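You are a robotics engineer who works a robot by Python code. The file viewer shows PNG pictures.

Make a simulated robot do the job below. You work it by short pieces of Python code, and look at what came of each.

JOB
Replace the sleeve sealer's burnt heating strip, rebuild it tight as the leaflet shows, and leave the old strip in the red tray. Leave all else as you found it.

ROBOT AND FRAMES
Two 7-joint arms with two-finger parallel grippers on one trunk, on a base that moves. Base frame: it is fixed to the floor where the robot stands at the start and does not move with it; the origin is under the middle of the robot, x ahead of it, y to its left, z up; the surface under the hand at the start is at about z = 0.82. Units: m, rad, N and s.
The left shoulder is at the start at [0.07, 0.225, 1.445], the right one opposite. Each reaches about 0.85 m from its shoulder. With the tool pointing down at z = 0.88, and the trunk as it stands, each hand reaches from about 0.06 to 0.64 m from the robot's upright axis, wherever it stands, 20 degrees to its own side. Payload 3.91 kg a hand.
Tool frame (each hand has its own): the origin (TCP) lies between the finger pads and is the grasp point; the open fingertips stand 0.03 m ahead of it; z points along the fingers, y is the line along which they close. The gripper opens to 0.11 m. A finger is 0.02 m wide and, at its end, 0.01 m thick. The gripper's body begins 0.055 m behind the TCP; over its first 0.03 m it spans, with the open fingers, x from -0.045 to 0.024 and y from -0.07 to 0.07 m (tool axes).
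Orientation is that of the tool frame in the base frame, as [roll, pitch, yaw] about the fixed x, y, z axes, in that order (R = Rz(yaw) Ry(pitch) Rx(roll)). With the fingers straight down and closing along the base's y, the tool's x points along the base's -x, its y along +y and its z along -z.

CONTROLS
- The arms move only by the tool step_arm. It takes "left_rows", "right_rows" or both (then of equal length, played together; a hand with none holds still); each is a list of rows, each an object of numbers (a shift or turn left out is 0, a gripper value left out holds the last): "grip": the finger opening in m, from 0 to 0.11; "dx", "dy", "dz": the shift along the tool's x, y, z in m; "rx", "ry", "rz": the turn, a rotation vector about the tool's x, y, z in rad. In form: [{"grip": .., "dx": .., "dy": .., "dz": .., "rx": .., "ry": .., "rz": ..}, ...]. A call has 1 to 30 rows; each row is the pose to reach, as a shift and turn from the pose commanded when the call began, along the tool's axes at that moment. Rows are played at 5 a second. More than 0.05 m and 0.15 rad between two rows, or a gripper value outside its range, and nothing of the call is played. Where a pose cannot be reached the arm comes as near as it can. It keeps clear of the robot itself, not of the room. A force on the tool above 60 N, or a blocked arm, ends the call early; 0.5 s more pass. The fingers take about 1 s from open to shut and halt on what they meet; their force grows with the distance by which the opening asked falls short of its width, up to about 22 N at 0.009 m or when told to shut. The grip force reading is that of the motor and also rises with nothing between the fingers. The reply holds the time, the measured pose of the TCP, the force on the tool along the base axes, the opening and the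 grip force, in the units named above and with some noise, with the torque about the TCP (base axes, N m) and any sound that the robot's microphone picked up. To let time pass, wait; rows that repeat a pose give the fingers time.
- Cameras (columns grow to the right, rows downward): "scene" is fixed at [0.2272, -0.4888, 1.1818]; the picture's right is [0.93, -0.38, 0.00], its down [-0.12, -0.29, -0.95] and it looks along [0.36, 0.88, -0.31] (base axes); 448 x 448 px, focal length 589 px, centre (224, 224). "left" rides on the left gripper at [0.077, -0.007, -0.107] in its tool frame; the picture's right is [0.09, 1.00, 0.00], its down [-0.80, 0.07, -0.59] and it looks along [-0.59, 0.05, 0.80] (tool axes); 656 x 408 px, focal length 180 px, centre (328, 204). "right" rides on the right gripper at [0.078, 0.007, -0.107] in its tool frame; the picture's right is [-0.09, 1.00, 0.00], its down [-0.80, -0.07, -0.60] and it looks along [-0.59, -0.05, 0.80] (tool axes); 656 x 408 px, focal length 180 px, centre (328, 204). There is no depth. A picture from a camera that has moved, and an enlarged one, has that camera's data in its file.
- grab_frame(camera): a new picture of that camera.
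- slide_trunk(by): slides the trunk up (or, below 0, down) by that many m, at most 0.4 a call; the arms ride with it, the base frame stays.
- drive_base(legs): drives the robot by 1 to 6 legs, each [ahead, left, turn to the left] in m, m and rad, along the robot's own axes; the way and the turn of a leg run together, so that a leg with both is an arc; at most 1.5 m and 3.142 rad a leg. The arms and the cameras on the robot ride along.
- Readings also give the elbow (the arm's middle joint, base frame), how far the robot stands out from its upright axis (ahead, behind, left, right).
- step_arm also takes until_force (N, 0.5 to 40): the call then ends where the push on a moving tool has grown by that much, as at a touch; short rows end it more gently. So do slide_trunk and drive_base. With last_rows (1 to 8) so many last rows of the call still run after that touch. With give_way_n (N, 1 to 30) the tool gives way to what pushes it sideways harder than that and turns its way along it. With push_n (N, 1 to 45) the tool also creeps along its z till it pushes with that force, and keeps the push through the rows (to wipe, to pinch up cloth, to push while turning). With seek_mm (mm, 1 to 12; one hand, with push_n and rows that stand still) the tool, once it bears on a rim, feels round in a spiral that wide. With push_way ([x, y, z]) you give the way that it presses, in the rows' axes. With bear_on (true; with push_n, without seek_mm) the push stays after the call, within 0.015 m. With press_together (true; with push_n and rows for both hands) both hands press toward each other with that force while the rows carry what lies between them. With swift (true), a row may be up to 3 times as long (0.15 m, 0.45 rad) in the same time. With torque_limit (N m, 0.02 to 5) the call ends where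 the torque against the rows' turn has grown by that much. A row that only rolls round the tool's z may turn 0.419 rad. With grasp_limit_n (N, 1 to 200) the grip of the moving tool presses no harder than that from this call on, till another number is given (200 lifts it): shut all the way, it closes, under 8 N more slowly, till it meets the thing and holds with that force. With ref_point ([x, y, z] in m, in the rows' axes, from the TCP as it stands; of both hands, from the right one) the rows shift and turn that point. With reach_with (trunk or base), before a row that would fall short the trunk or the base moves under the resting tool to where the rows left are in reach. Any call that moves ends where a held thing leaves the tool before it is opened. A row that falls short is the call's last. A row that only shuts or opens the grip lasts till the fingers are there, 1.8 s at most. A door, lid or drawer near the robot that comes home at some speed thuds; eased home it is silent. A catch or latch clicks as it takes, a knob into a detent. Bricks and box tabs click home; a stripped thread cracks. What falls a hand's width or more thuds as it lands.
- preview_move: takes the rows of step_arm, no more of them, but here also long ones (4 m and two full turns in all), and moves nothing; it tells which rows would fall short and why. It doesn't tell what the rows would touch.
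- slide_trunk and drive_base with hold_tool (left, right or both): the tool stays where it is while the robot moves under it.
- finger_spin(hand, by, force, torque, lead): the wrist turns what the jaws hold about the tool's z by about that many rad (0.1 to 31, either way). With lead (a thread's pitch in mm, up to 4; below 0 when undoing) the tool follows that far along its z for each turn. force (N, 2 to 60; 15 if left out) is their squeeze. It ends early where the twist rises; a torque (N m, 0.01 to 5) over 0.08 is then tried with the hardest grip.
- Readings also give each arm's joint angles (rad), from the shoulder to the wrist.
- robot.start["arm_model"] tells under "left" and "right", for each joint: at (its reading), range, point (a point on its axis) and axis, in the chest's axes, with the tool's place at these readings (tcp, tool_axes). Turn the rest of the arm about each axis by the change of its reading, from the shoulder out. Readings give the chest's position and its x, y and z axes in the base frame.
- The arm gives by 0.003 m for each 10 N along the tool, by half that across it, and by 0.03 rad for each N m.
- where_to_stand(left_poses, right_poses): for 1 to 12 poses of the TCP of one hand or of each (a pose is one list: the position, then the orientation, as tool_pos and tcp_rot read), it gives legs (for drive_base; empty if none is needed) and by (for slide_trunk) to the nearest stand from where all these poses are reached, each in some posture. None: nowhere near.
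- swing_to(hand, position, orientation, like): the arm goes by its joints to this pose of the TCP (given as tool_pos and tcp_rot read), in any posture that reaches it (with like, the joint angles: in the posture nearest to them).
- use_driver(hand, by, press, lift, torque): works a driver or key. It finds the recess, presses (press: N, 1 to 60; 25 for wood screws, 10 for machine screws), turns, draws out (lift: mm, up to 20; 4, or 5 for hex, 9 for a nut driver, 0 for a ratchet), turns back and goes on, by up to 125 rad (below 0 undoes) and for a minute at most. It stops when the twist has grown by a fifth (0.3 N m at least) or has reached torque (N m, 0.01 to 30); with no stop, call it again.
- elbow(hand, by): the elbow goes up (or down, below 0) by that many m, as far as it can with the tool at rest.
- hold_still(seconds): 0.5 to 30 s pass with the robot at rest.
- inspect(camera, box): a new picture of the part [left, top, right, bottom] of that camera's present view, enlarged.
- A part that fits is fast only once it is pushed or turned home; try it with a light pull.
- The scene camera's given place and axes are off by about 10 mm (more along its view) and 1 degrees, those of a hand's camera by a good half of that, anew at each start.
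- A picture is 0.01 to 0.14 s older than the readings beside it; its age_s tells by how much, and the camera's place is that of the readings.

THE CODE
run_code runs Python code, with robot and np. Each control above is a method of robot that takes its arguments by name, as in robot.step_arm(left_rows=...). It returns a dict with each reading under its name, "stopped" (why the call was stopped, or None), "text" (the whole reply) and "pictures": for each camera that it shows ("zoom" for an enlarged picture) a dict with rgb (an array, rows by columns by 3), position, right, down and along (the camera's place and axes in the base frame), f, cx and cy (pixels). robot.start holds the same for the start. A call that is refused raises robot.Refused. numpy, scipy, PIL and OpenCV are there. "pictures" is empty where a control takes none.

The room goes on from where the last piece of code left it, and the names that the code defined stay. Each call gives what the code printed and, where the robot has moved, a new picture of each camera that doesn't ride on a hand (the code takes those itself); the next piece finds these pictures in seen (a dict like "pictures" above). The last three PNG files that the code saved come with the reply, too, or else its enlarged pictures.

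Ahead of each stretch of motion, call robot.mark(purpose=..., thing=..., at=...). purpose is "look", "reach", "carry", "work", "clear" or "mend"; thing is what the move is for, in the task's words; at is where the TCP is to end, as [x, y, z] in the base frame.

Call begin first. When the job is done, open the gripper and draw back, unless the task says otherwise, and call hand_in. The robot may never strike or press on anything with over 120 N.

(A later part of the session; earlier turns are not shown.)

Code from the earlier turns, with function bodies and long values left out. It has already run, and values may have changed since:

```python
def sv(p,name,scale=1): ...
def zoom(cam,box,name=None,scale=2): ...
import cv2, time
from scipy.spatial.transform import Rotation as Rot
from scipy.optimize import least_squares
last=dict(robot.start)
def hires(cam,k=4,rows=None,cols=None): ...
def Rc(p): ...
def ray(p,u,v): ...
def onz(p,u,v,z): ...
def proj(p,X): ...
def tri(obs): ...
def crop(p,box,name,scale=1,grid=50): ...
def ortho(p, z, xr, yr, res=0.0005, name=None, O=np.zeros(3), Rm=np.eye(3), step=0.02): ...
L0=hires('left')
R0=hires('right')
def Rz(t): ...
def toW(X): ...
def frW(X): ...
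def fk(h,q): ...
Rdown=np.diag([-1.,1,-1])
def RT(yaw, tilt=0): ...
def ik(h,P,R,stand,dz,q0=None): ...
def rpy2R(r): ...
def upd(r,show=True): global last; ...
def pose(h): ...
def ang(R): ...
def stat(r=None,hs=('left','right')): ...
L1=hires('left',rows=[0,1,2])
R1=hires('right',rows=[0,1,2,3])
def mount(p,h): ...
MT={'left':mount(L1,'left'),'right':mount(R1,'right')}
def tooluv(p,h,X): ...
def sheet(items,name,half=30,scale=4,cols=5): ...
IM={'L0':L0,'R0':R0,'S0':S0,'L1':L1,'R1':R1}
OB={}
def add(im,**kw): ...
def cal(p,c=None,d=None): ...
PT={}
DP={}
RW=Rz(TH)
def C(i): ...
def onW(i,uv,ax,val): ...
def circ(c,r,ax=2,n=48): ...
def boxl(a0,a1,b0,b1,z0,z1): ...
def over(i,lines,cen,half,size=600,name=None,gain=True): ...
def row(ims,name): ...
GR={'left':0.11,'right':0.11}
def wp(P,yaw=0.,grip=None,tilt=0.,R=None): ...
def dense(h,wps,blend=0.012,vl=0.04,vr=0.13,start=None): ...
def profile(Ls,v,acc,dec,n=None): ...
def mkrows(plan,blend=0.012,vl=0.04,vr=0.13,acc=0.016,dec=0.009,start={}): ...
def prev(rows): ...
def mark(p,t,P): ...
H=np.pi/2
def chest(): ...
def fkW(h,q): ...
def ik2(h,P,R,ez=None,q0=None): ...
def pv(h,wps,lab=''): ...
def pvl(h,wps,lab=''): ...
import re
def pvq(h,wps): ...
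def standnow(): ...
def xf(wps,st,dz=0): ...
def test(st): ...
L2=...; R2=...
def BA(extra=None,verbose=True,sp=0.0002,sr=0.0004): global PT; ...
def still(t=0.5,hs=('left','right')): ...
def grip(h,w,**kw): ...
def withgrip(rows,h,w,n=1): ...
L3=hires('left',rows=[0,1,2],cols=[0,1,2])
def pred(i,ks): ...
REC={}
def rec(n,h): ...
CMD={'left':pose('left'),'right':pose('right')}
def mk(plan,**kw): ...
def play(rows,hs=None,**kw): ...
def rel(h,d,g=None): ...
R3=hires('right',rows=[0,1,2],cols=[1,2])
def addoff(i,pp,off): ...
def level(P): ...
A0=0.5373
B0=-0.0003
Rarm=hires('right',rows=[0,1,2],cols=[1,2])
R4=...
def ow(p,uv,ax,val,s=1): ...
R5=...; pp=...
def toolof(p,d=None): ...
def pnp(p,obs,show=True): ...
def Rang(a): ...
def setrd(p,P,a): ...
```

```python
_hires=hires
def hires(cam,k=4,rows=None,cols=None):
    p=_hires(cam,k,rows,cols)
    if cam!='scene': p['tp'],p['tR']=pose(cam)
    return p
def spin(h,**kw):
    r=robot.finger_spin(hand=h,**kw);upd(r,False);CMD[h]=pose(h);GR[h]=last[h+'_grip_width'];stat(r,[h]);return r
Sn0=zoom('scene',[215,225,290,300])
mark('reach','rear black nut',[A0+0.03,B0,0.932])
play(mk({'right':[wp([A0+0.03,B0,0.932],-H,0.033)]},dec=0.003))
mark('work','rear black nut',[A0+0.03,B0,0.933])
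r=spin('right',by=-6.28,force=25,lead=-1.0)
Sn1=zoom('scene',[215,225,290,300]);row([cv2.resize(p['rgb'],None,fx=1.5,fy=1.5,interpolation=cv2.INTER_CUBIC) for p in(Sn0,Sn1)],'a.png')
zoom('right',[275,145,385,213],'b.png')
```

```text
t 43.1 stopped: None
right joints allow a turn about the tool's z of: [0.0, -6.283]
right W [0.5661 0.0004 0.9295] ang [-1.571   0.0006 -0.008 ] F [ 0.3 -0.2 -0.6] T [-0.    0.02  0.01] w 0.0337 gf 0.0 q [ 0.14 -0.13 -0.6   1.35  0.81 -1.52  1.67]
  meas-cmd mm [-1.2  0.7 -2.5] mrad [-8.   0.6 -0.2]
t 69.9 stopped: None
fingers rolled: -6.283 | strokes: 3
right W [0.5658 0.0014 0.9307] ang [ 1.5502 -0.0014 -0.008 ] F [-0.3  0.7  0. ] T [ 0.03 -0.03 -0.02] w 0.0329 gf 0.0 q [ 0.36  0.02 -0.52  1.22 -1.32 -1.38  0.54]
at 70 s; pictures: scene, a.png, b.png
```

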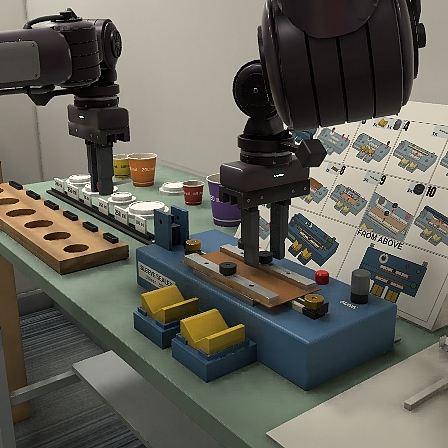

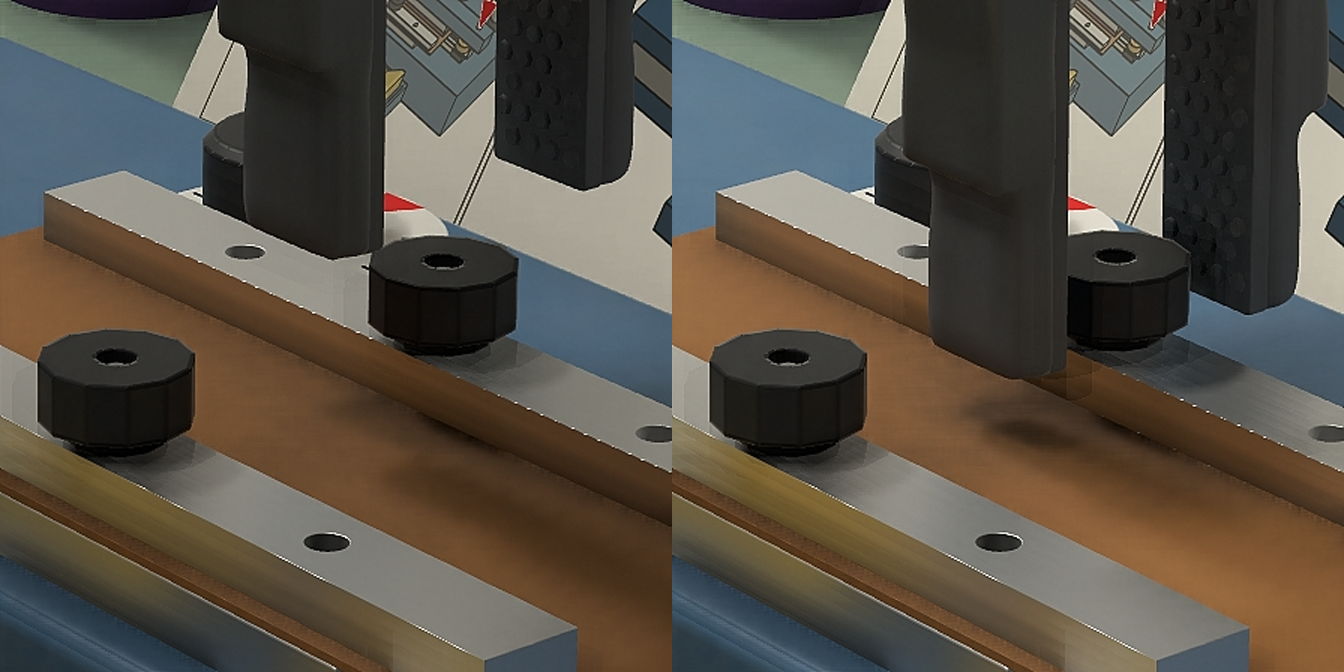

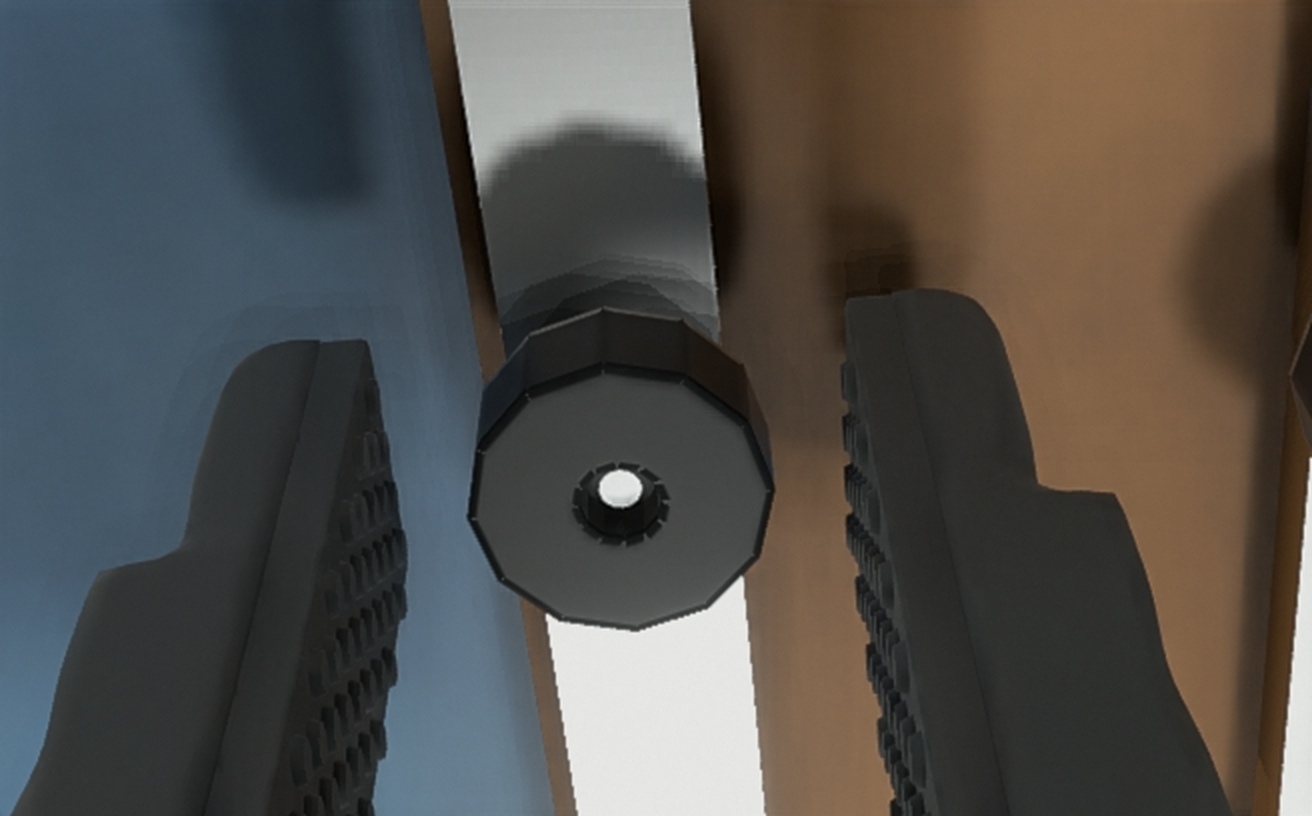

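```python
r=spin('right',by=-31,force=15,lead=-0.8)
Sn2=zoom('scene',[215,225,290,300]);row([cv2.resize(p['rgb'],None,fx=1.5,fy=1.5,interpolation=cv2.INTER_CUBIC) for p in(Sn0,Sn2)],'a.png')
zoom('right',[275,145,385,213],'b.png')
```

```text
t 141.2 stopped: it has come off its thread and is still held
fingers rolled: -20.246 | strokes: 7 | stopped: it has come off its thread and is still held
right W [ 0.5679 -0.      0.9391] ang [-0.1768 -0.002   0.    ] F [ 0.3 -0.5  0.5] T [0. 0. 0.] w 0.021 gf 14.1 q [ 1.34  0.14 -2.11  1.36 -0.97 -0.12 -2.99]
at 141 s; pictures: scene, a.png, b.png
```

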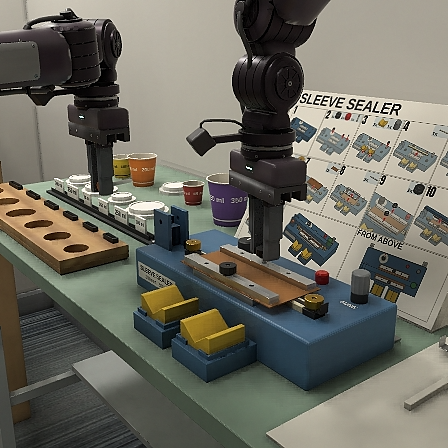

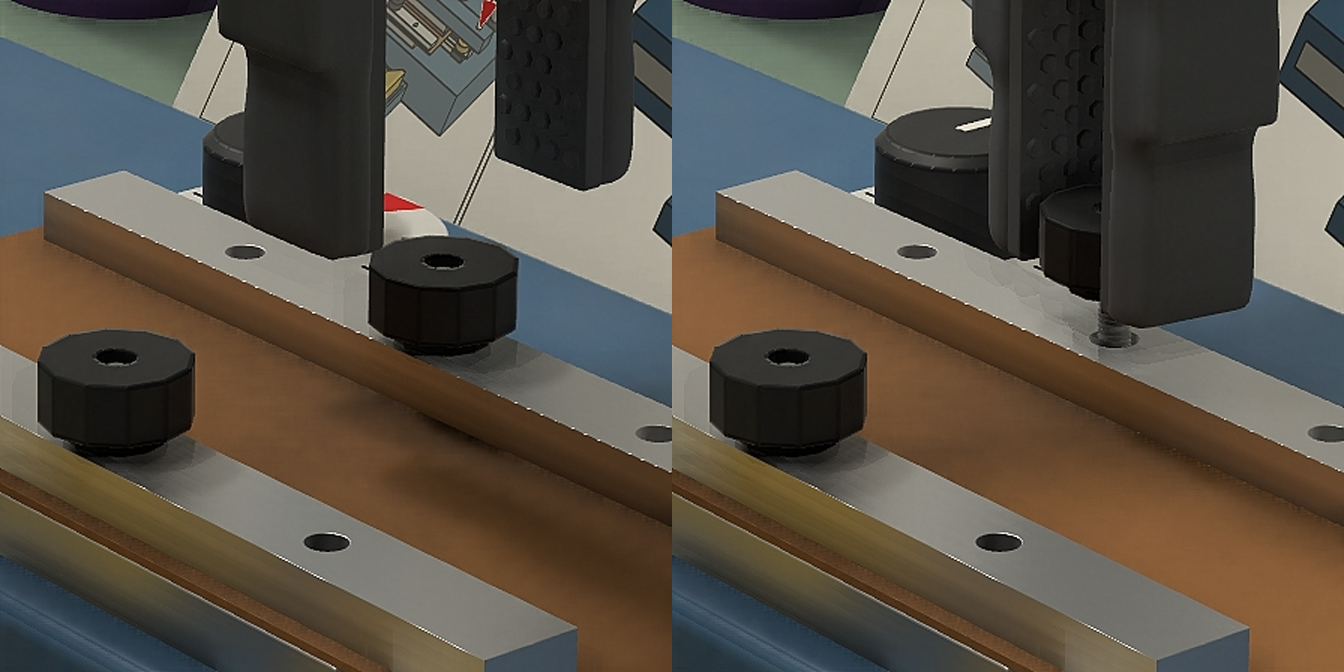

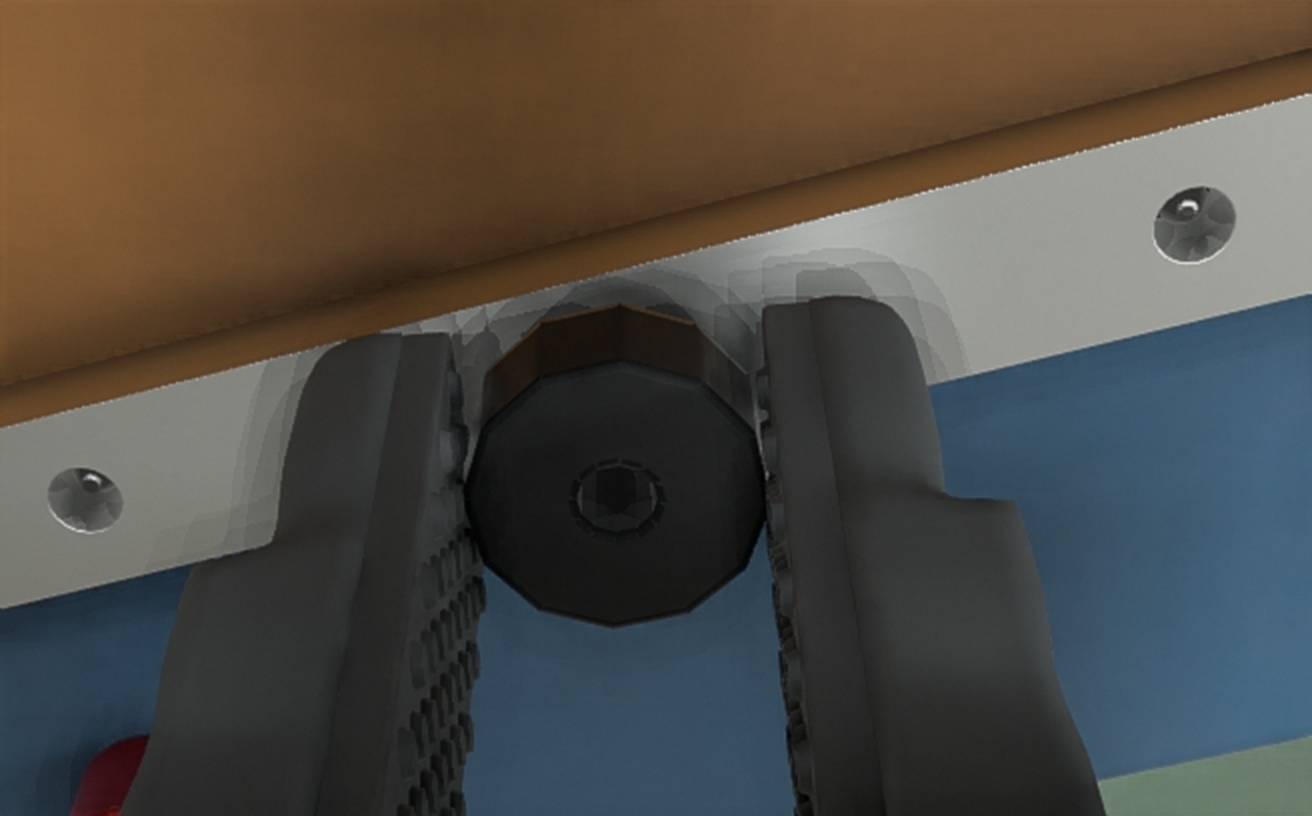

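```python
print(toW(last['right_elbow']),last['trunk travel left (down, up)'])
rec('nutBoff','right')
def pvq(h,wps):
    p0,R0=CMD[h];rows=[]
    for P,R,g in wps:
        d=R0.T@(P-p0);r=Rot.from_matrix(R0.T@R).as_rotvec();rows.append(dict(zip(('dx','dy','dz','rx','ry','rz'),map(float,np.r_[d,r]))))
    t=robot.preview_move(**{h+'_rows':rows})['text']
    if 'every row' in t: return '.'
    m=re.search(r'row ([\d, ]+)\(row \d+: ([^;]*);',t)
    return (m.group(1).replace(' ','')+' '+m.group(2)[:22]) if m else t[:60]
U=[wp([0.567,0,0.965],-0.3)]
for y in(-0.5,-H):
    print('yaw',y)
    for P in([0.56,-0.215],[0.50,-0.215],[0.45,-0.215],[0.5,-0.29],[0.46,-0.29],[0.595,-0.306],[0.6,-0.44],[0.71,-0.3],[0.665,-0.475]):
        print(' ',P,pvq('right',U+[wp([min(P[0],0.56),-0.2,0.965],y),wp(P+[0.9],y),wp(P+[0.852],y),wp(P+[0.9],y)]))
    print(' nutL',pvq('right',U+[wp([A0,0.12,0.965],y),wp([A0,0.12,0.92],y),wp([A0,0.12,0.965],y)]))
```

```text
[ 0.5598 -0.2365  1.367 ] [-0.939, 0.001]
rec nutBoff [ 0.5679 -0.      0.9391] [-0.1768 -0.002   0.    ]
yaw -0.5
  [0.56, -0.215] .
  [0.5, -0.215] .
  [0.45, -0.215] .
  [0.5, -0.29] 3,4,5 joint 3, 7 at its end 
  [0.46, -0.29] 3,4,5 joint 3, 7 at its end 
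  [0.595, -0.306] 3,4,5 joint 3, 7 at its end 
  [0.6, -0.44] 3,4,5 joint 3, 7 at its end 
  [0.71, -0.3] 3,4,5 joint 3, 7 at its end 
  [0.665, -0.475] 3,4,5 joint 3, 7 at its end 
 nutL .
yaw -1.5707963267948966
  [0.56, -0.215] .
  [0.5, -0.215] .
  [0.45, -0.215] .
  [0.5, -0.29] .
  [0.46, -0.29] .
  [0.595, -0.306] .
  [0.6, -0.44] .
  [0.71, -0.3] .
  [0.665, -0.475] .
 nutL .
at 141 s; pictures: scene
```

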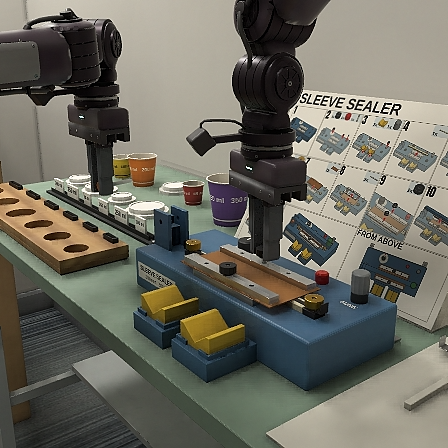

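```python
def go(h,wps,purpose=None,thing=None,check=True,kw={},**mkw):
    rows=mk({h:wps},**mkw)
    if check:
        t=robot.preview_move(**rows)['text']
        if 'short' in t: raise Exception(t)
    if purpose: mark(purpose,thing,toW(wps[-1][0]))
    return play(rows,**kw)
def touch(h,d,f=3,vl=0.003): return play(mk({h:[rel(h,d)]},vl=vl,acc=0.002,dec=0.002),until_force=f)
P=toW(CMD['right'][0])
go('right',[wp([P[0],P[1],0.964],-0.25),wp([0.51,-0.205,0.955],-H),wp([0.505,-0.212,0.90],-H),wp([0.505,-0.212,0.863],-H)],'carry','rear black nut',blend=0.01,dec=0.006)
touch('right',[0,0,-0.013])
zoom('right',[275,145,385,213],'b.png');zoom('scene',[300,330,420,448],'a.png')
```

```text
t 145.8 stopped: None
right joints allow a turn about the tool's z of: [6.283, -1.222]
right W [ 0.5049 -0.2109  0.8619] ang [-1.574   0.0006  0.002 ] F [-0.4 -0.1  0.3] T [0.03 0.   0.01] w 0.0208 gf 21.7 q [ 1.04  0.78 -2.07  1.7  -0.72 -0.47 -2.04]
  meas-cmd mm [-0.1  1.1 -1.1] mrad [ 2.   0.6 -3.2]
t 147.3 stopped: stopped in row 5 (right hand): the force on the tool changed by as much as was asked; the commanded pose now lies on the row's line, as far along as the tool got
right joints allow a turn about the tool's z of: [6.283, -1.222] | stopped in row 5 (right hand): the force on the tool changed by as much as was asked; the commanded pose now lies on the row's line, as far along as the tool got
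right W [ 0.5039 -0.2115  0.8554] ang [-1.574   0.0006  0.002 ] F [-0.4 -0.3  0. ] T [0.   0.01 0.04] w 0.0208 gf 21.4 q [ 1.02  0.77 -2.07  1.67 -0.7  -0.46 -2.05]
  meas-cmd mm [0. 0. 0.] mrad [0. 0. 0.]
at 147 s; pictures: scene, b.png, a.png
```

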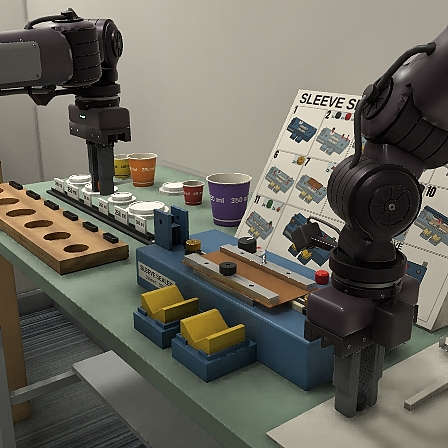

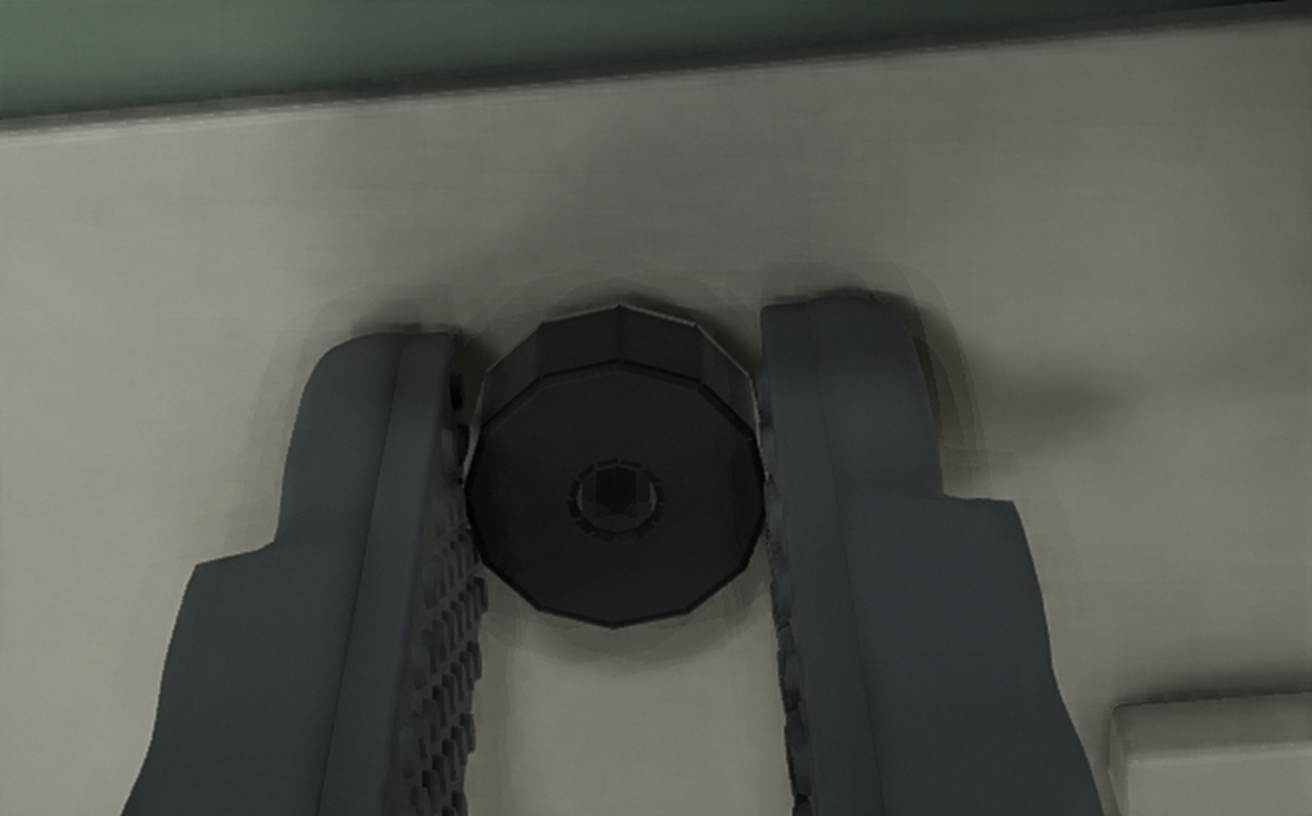

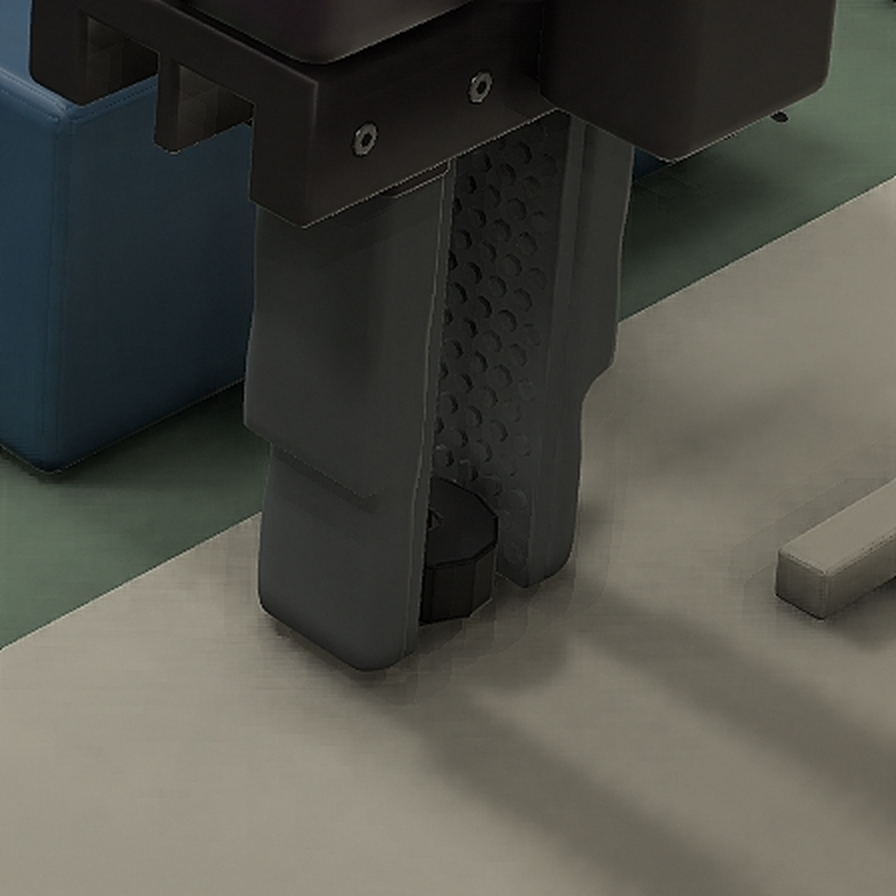

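```python
rec('nutBpark','right');Z_nut=zoom('right',[275,145,385,213])
mark('clear','rear black nut',[0.504,-0.2115,0.93])
grip('right',0.033)
go('right',[wp([0.504,-0.2115,0.945],-H-0.1),wp([0.505,-0.15,0.965],-2.0),wp([A0-0.03,B0,0.965],-2.9),wp([A0-0.03,B0,0.932],-2.9)],'reach','front black nut',blend=0.01,dec=0.005)
zoom('right',[275,145,385,213],'b.png');zoom('scene',[300,330,420,448],'a.png')
```

```text
rec nutBpark [ 0.5039 -0.2115  0.8554] [-1.574   0.0006  0.002 ]
t 148.1 stopped: None
right joints allow a turn about the tool's z of: [6.283, -1.222]
right W [ 0.5026 -0.2115  0.854 ] ang [-1.574   0.0006  0.002 ] F [ 0.3 -0.5  1.3] T [ 0.01 -0.01 -0.02] w 0.0329 gf 0.1 q [ 1.02  0.77 -2.07  1.67 -0.7  -0.46 -2.05]
  meas-cmd mm [-1.4 -0.  -1.4] mrad [0. 0. 0.]
t 152.6 stopped: None
right joints allow a turn about the tool's z of: [3.665, -3.142]
right W [ 0.5076 -0.0016  0.9316] ang [-2.895  -0.0032  0.0035] F [ 0.7 -0.7 -0.5] T [0.02 0.01 0.02] w 0.0329 gf 0.0 q [ 1.04  0.24 -1.75  1.45 -1.18 -0.47 -0.36]
  meas-cmd mm [ 0.3 -1.3 -0.4] mrad [ 3.5 -3.3  5. ]
at 153 s; pictures: scene, b.png, a.png
```

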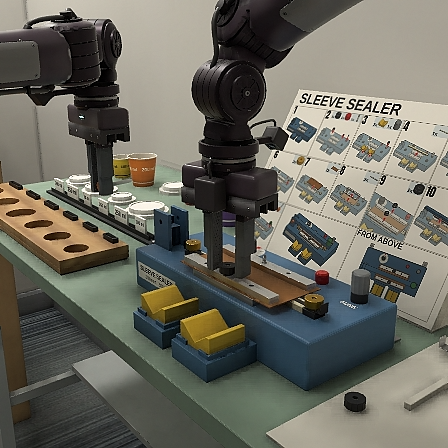

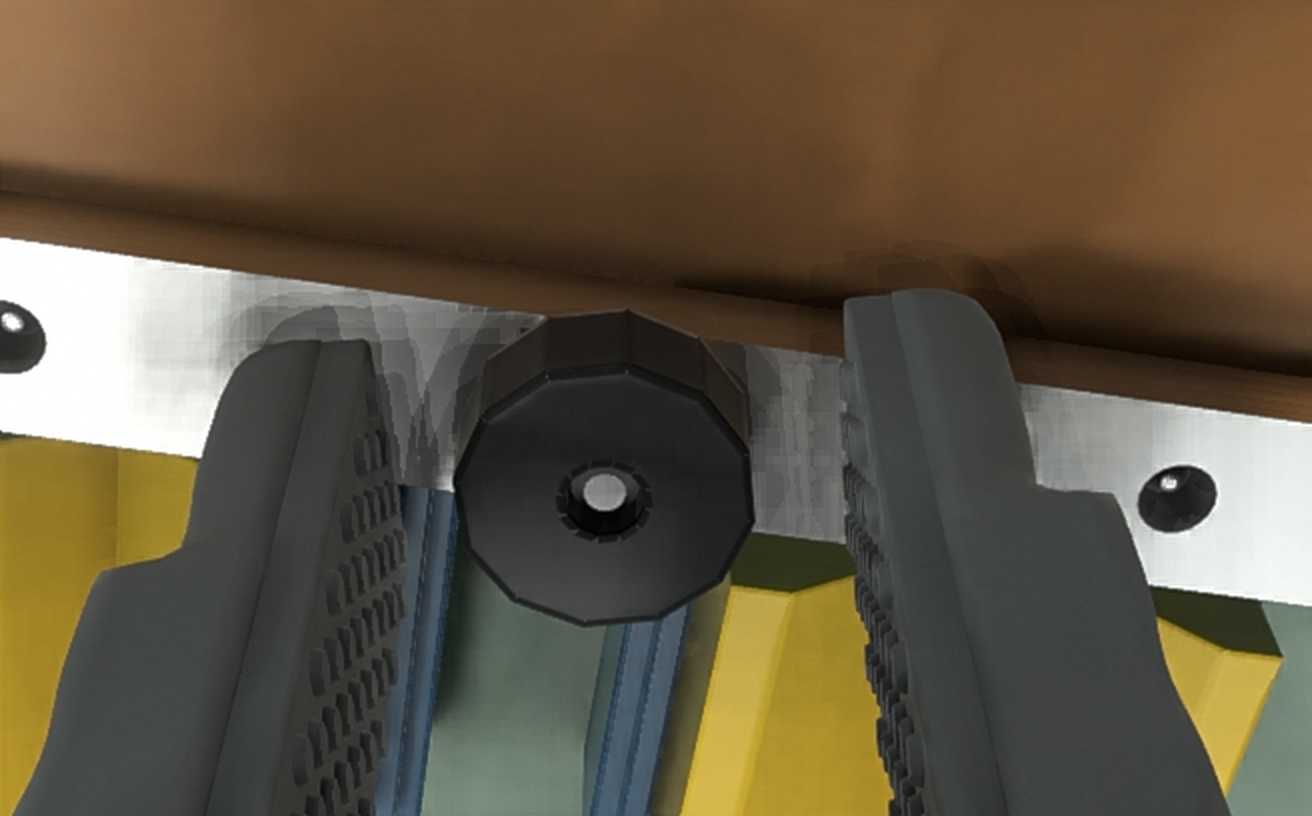

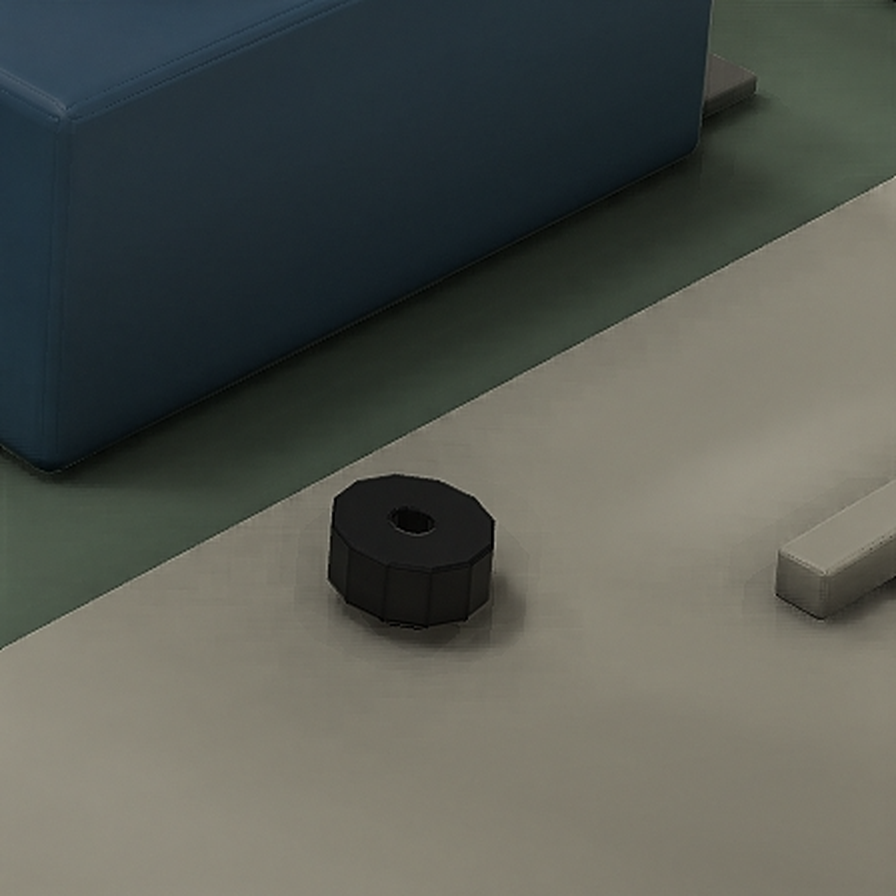

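```python
mark('work','front black nut',[A0-0.03,B0,0.94])
r=spin('right',by=-31,force=22,lead=-0.8)
print(toW(last['right_elbow']))
zoom('scene',[195,225,270,300],'a.png');zoom('right',[275,145,385,213],'b.png')
```

```text
t 220.4 stopped: None
fingers rolled: -18.5 | strokes: 7
right W [0.5069 0.0009 0.9359] ang [-0.0908  0.007   0.    ] F [-0.3  0.2  0.5] T [0.02 0.03 0.02] w 0.0324 gf 0.1 q [ 1.38  0.09 -2.2   1.52 -0.91 -0.16 -2.89]
[ 0.5595 -0.2217  1.3769]
at 220 s; pictures: scene, a.png, b.png
```

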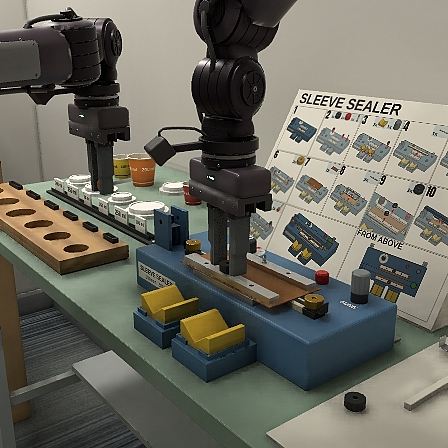

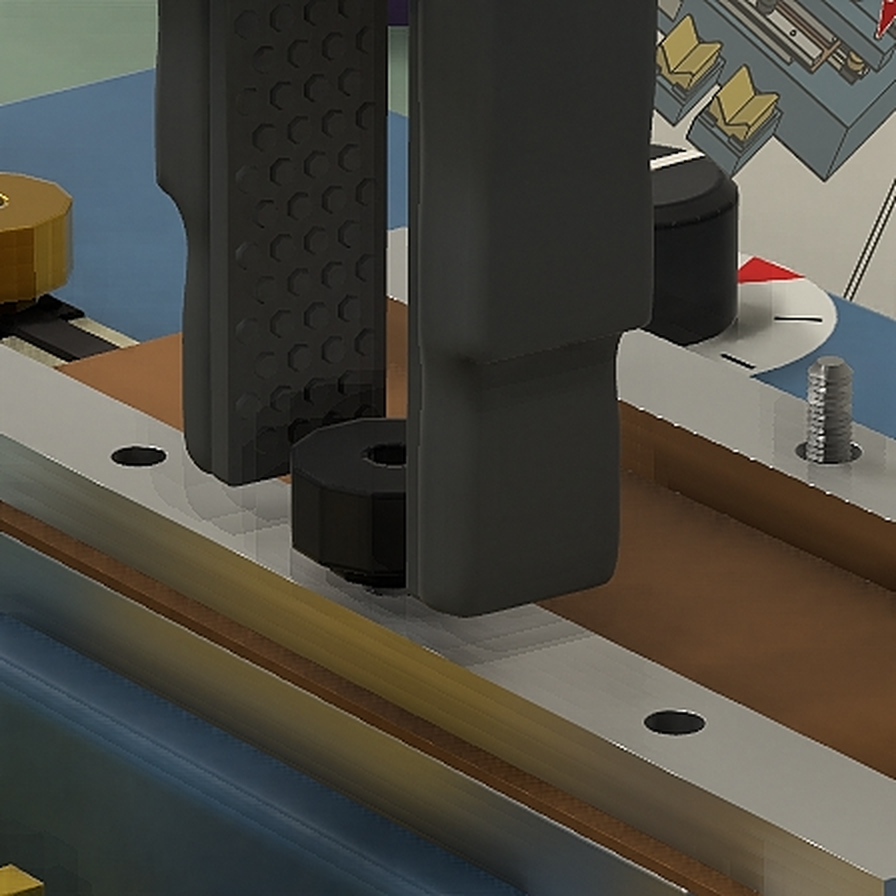

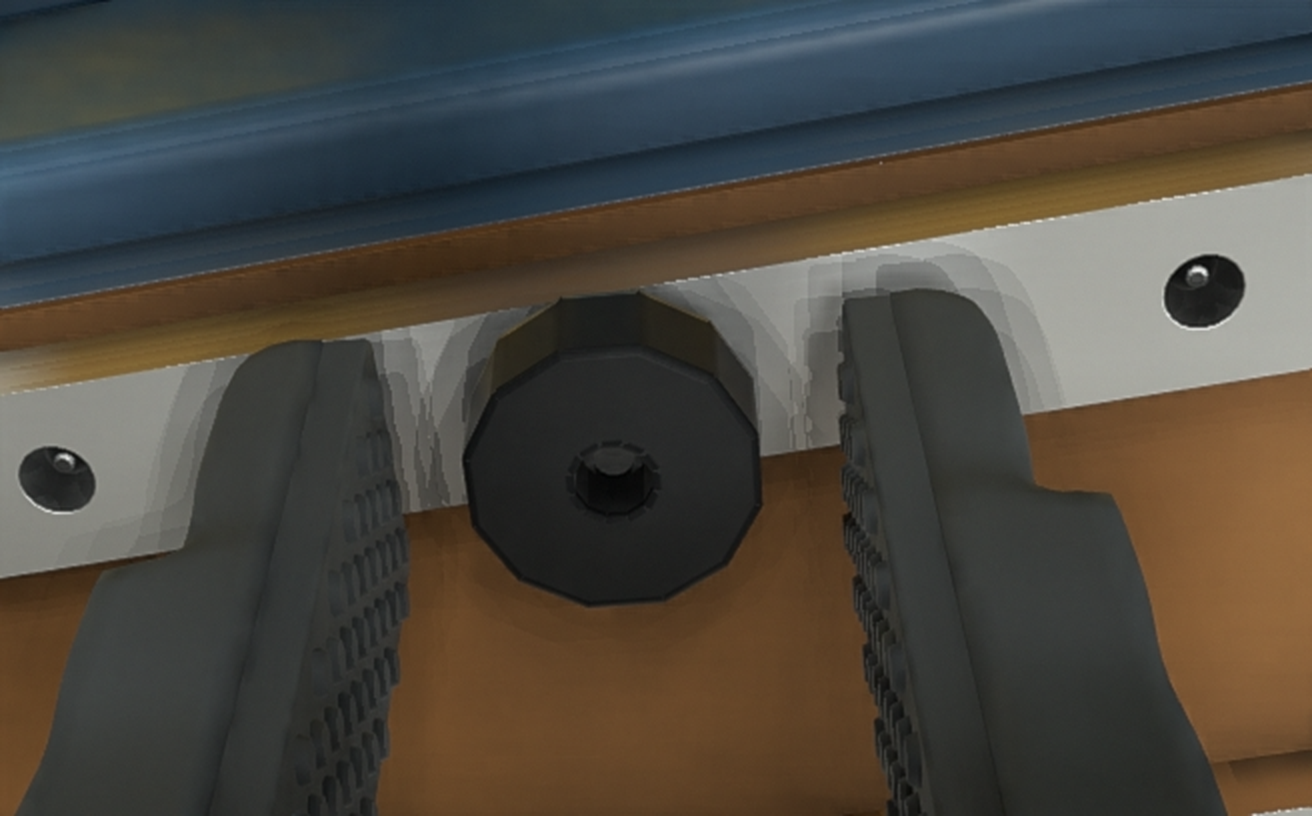

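```python
r=spin('right',by=-16,force=15,lead=-0.8)
print(toW(last['right_elbow']))
zoom('scene',[195,225,270,300],'a.png');zoom('right',[275,145,385,213],'b.png')
```

```text
t 261.8 stopped: it has come off its thread and is still held
fingers rolled: -9.425 | strokes: 4 | stopped: it has come off its thread and is still held
right W [0.5085 0.0002 0.9445] ang [-0.0788  0.0122 -0.0026] F [ 0.7 -0.1 -0.2] T [-0.05 -0.03  0.02] w 0.0208 gf 13.4 q [ 1.37  0.11 -2.15  1.52 -0.96 -0.17 -2.92]
[ 0.5593 -0.2293  1.3735]
at 262 s; pictures: scene, a.png, b.png
```

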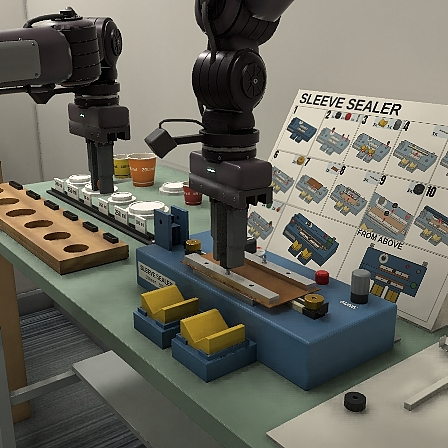

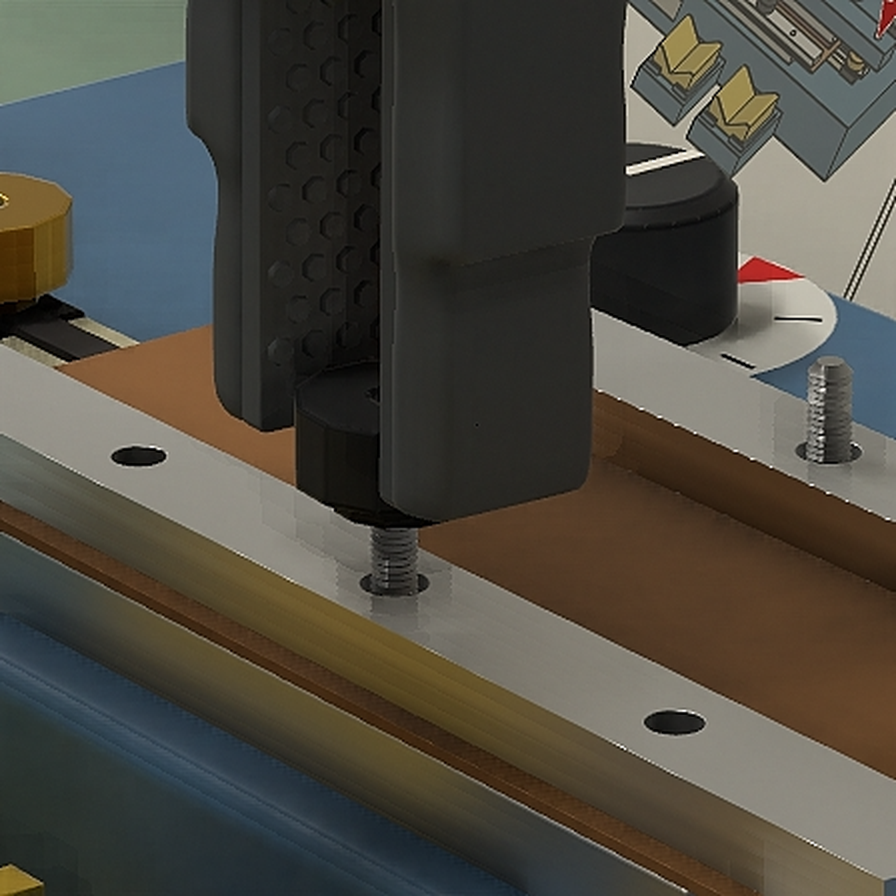

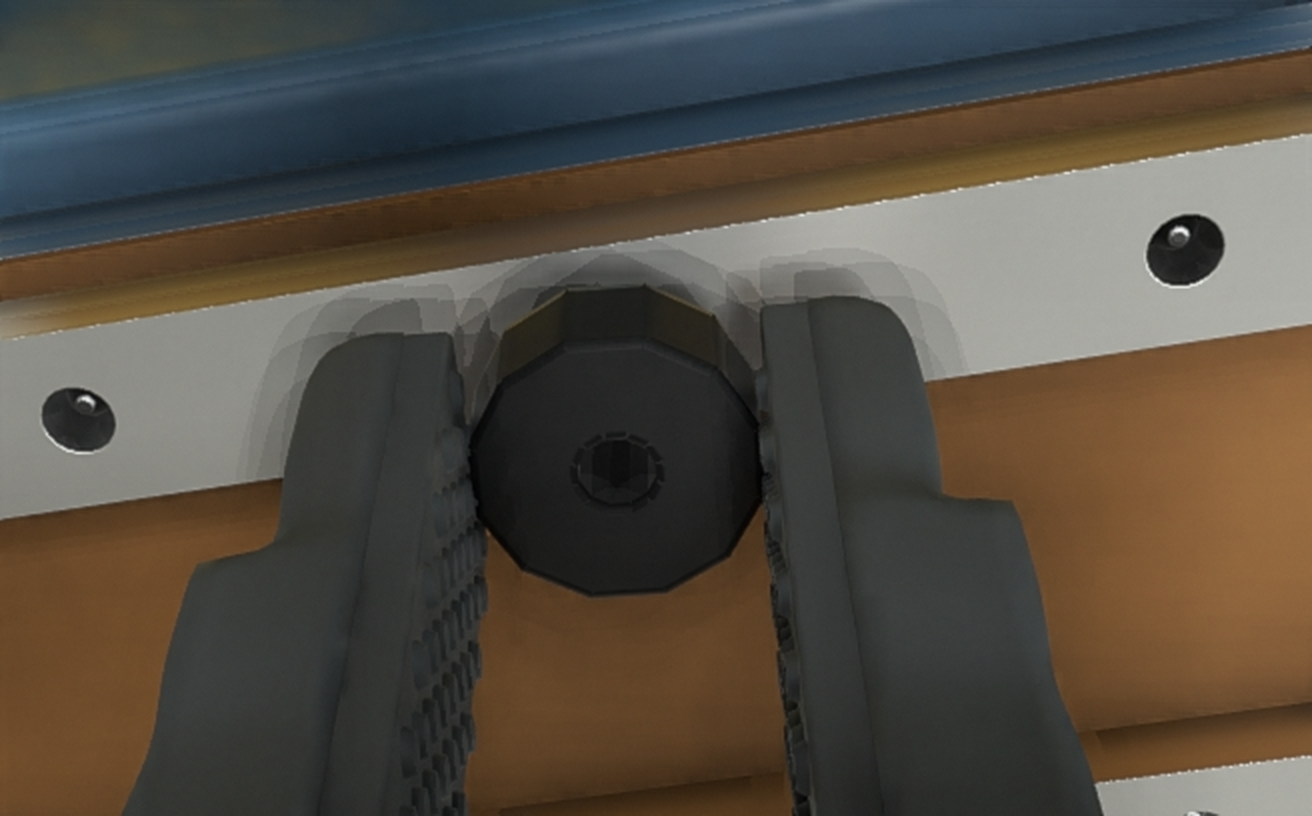

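```python
rec('nutFoff','right')
P=toW(CMD['right'][0])
go('right',[wp([P[0],P[1],0.966],-0.15),wp([0.462,-0.2,0.945],-H),wp([0.456,-0.212,0.90],-H),wp([0.456,-0.212,0.866],-H)],'carry','front black nut',blend=0.01,dec=0.006)
r=touch('right',[0,0,-0.012])
rec('nutFpark','right');zoom('scene',[260,340,368,448],'a.png')
if r['stopped'] and abs(REC['nutFpark'][0][2]-0.8593)<0.003:
    mark('clear','front black nut',REC['nutFpark'][0]+[0,0,0.08])
    grip('right',0.032)
    P=toW(CMD['right'][0])
    go('right',[wp([P[0],P[1],0.945],-H),wp([0.48,-0.13,0.962],-H,0.03),wp([A0-0.03,B0,0.96],-H,0.028),wp([A0-0.03,B0,0.9225],-H,0.027)],'reach','front clamp bar',blend=0.01,dec=0.004)
    zoom('scene',[195,225,270,300],'b.png');Rb=hires('right',rows=[0,1,2],cols=[1,2]);crop(Rb,[800,0,1900,1000],'c.png',1,100)
```

```text
rec nutFoff [0.5085 0.0002 0.9445] [-0.0788  0.0122 -0.0026]
t 265.9 stopped: None
right joints allow a turn about the tool's z of: [6.283, -1.222]
right W [ 0.4567 -0.2119  0.8654] ang [-1.571   0.0006 -0.003 ] F [-0.2 -1.1 -0.1] T [ 0.04 -0.   -0.02] w 0.0206 gf 21.7 q [ 1.05  0.76 -2.17  1.8  -0.66 -0.56 -1.96]
  meas-cmd mm [ 0.7  0.1 -0.6] mrad [-3.   0.6 -0.2]
t 267.2 stopped: stopped in row 4 (right hand): the force on the tool changed by as much as was asked; the commanded pose now lies on the row's line, as far along as the tool got
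right joints allow a turn about the tool's z of: [6.283, -1.222] | stopped in row 4 (right hand): the force on the tool changed by as much as was asked; the commanded pose now lies on the row's line, as far along as the tool got
right W [ 0.4557 -0.2134  0.8596] ang [-1.573   0.0006 -0.003 ] F [0.1 0.1 0.1] T [ 0.01 -0.03 -0.01] w 0.0206 gf 21.4 q [ 1.04  0.76 -2.17  1.79 -0.65 -0.56 -1.97]
  meas-cmd mm [0. 0. 0.] mrad [0. 0. 0.]
rec nutFpark [ 0.4557 -0.2134  0.8596] [-1.573   0.0006 -0.003 ]
t 268.6 stopped: None
right joints allow a turn about the tool's z of: [6.283, -1.222]
right W [ 0.4543 -0.2125  0.8603] ang [-1.573   0.0026 -0.003 ] F [-0.4  0.5 -0.5] T [ 0.01 -0.03  0.02] w 0.0315 gf 0.0 q [ 1.04  0.76 -2.17  1.78 -0.65 -0.56 -1.97]
  meas-cmd mm [-1.4  0.9  0.7] mrad [ 0.  2. -0.]
t 273.2 stopped: None
right joints allow a turn about the tool's z of: [6.283, -1.745]
right W [0.5064 0.0015 0.9234] ang [-1.566  -0.0026 -0.003 ] F [ 0.3 -0.6 -0.2] T [-0.01 -0.01  0.01] w 0.0264 gf 0.1 q [ 1.15  0.19 -1.92  1.44 -1.09 -0.36 -1.62]
  meas-cmd mm [-0.9  1.8  0.9] mrad [-3.  -2.6  4.8]
at 273 s; pictures: scene, a.png, b.png, c.png
```

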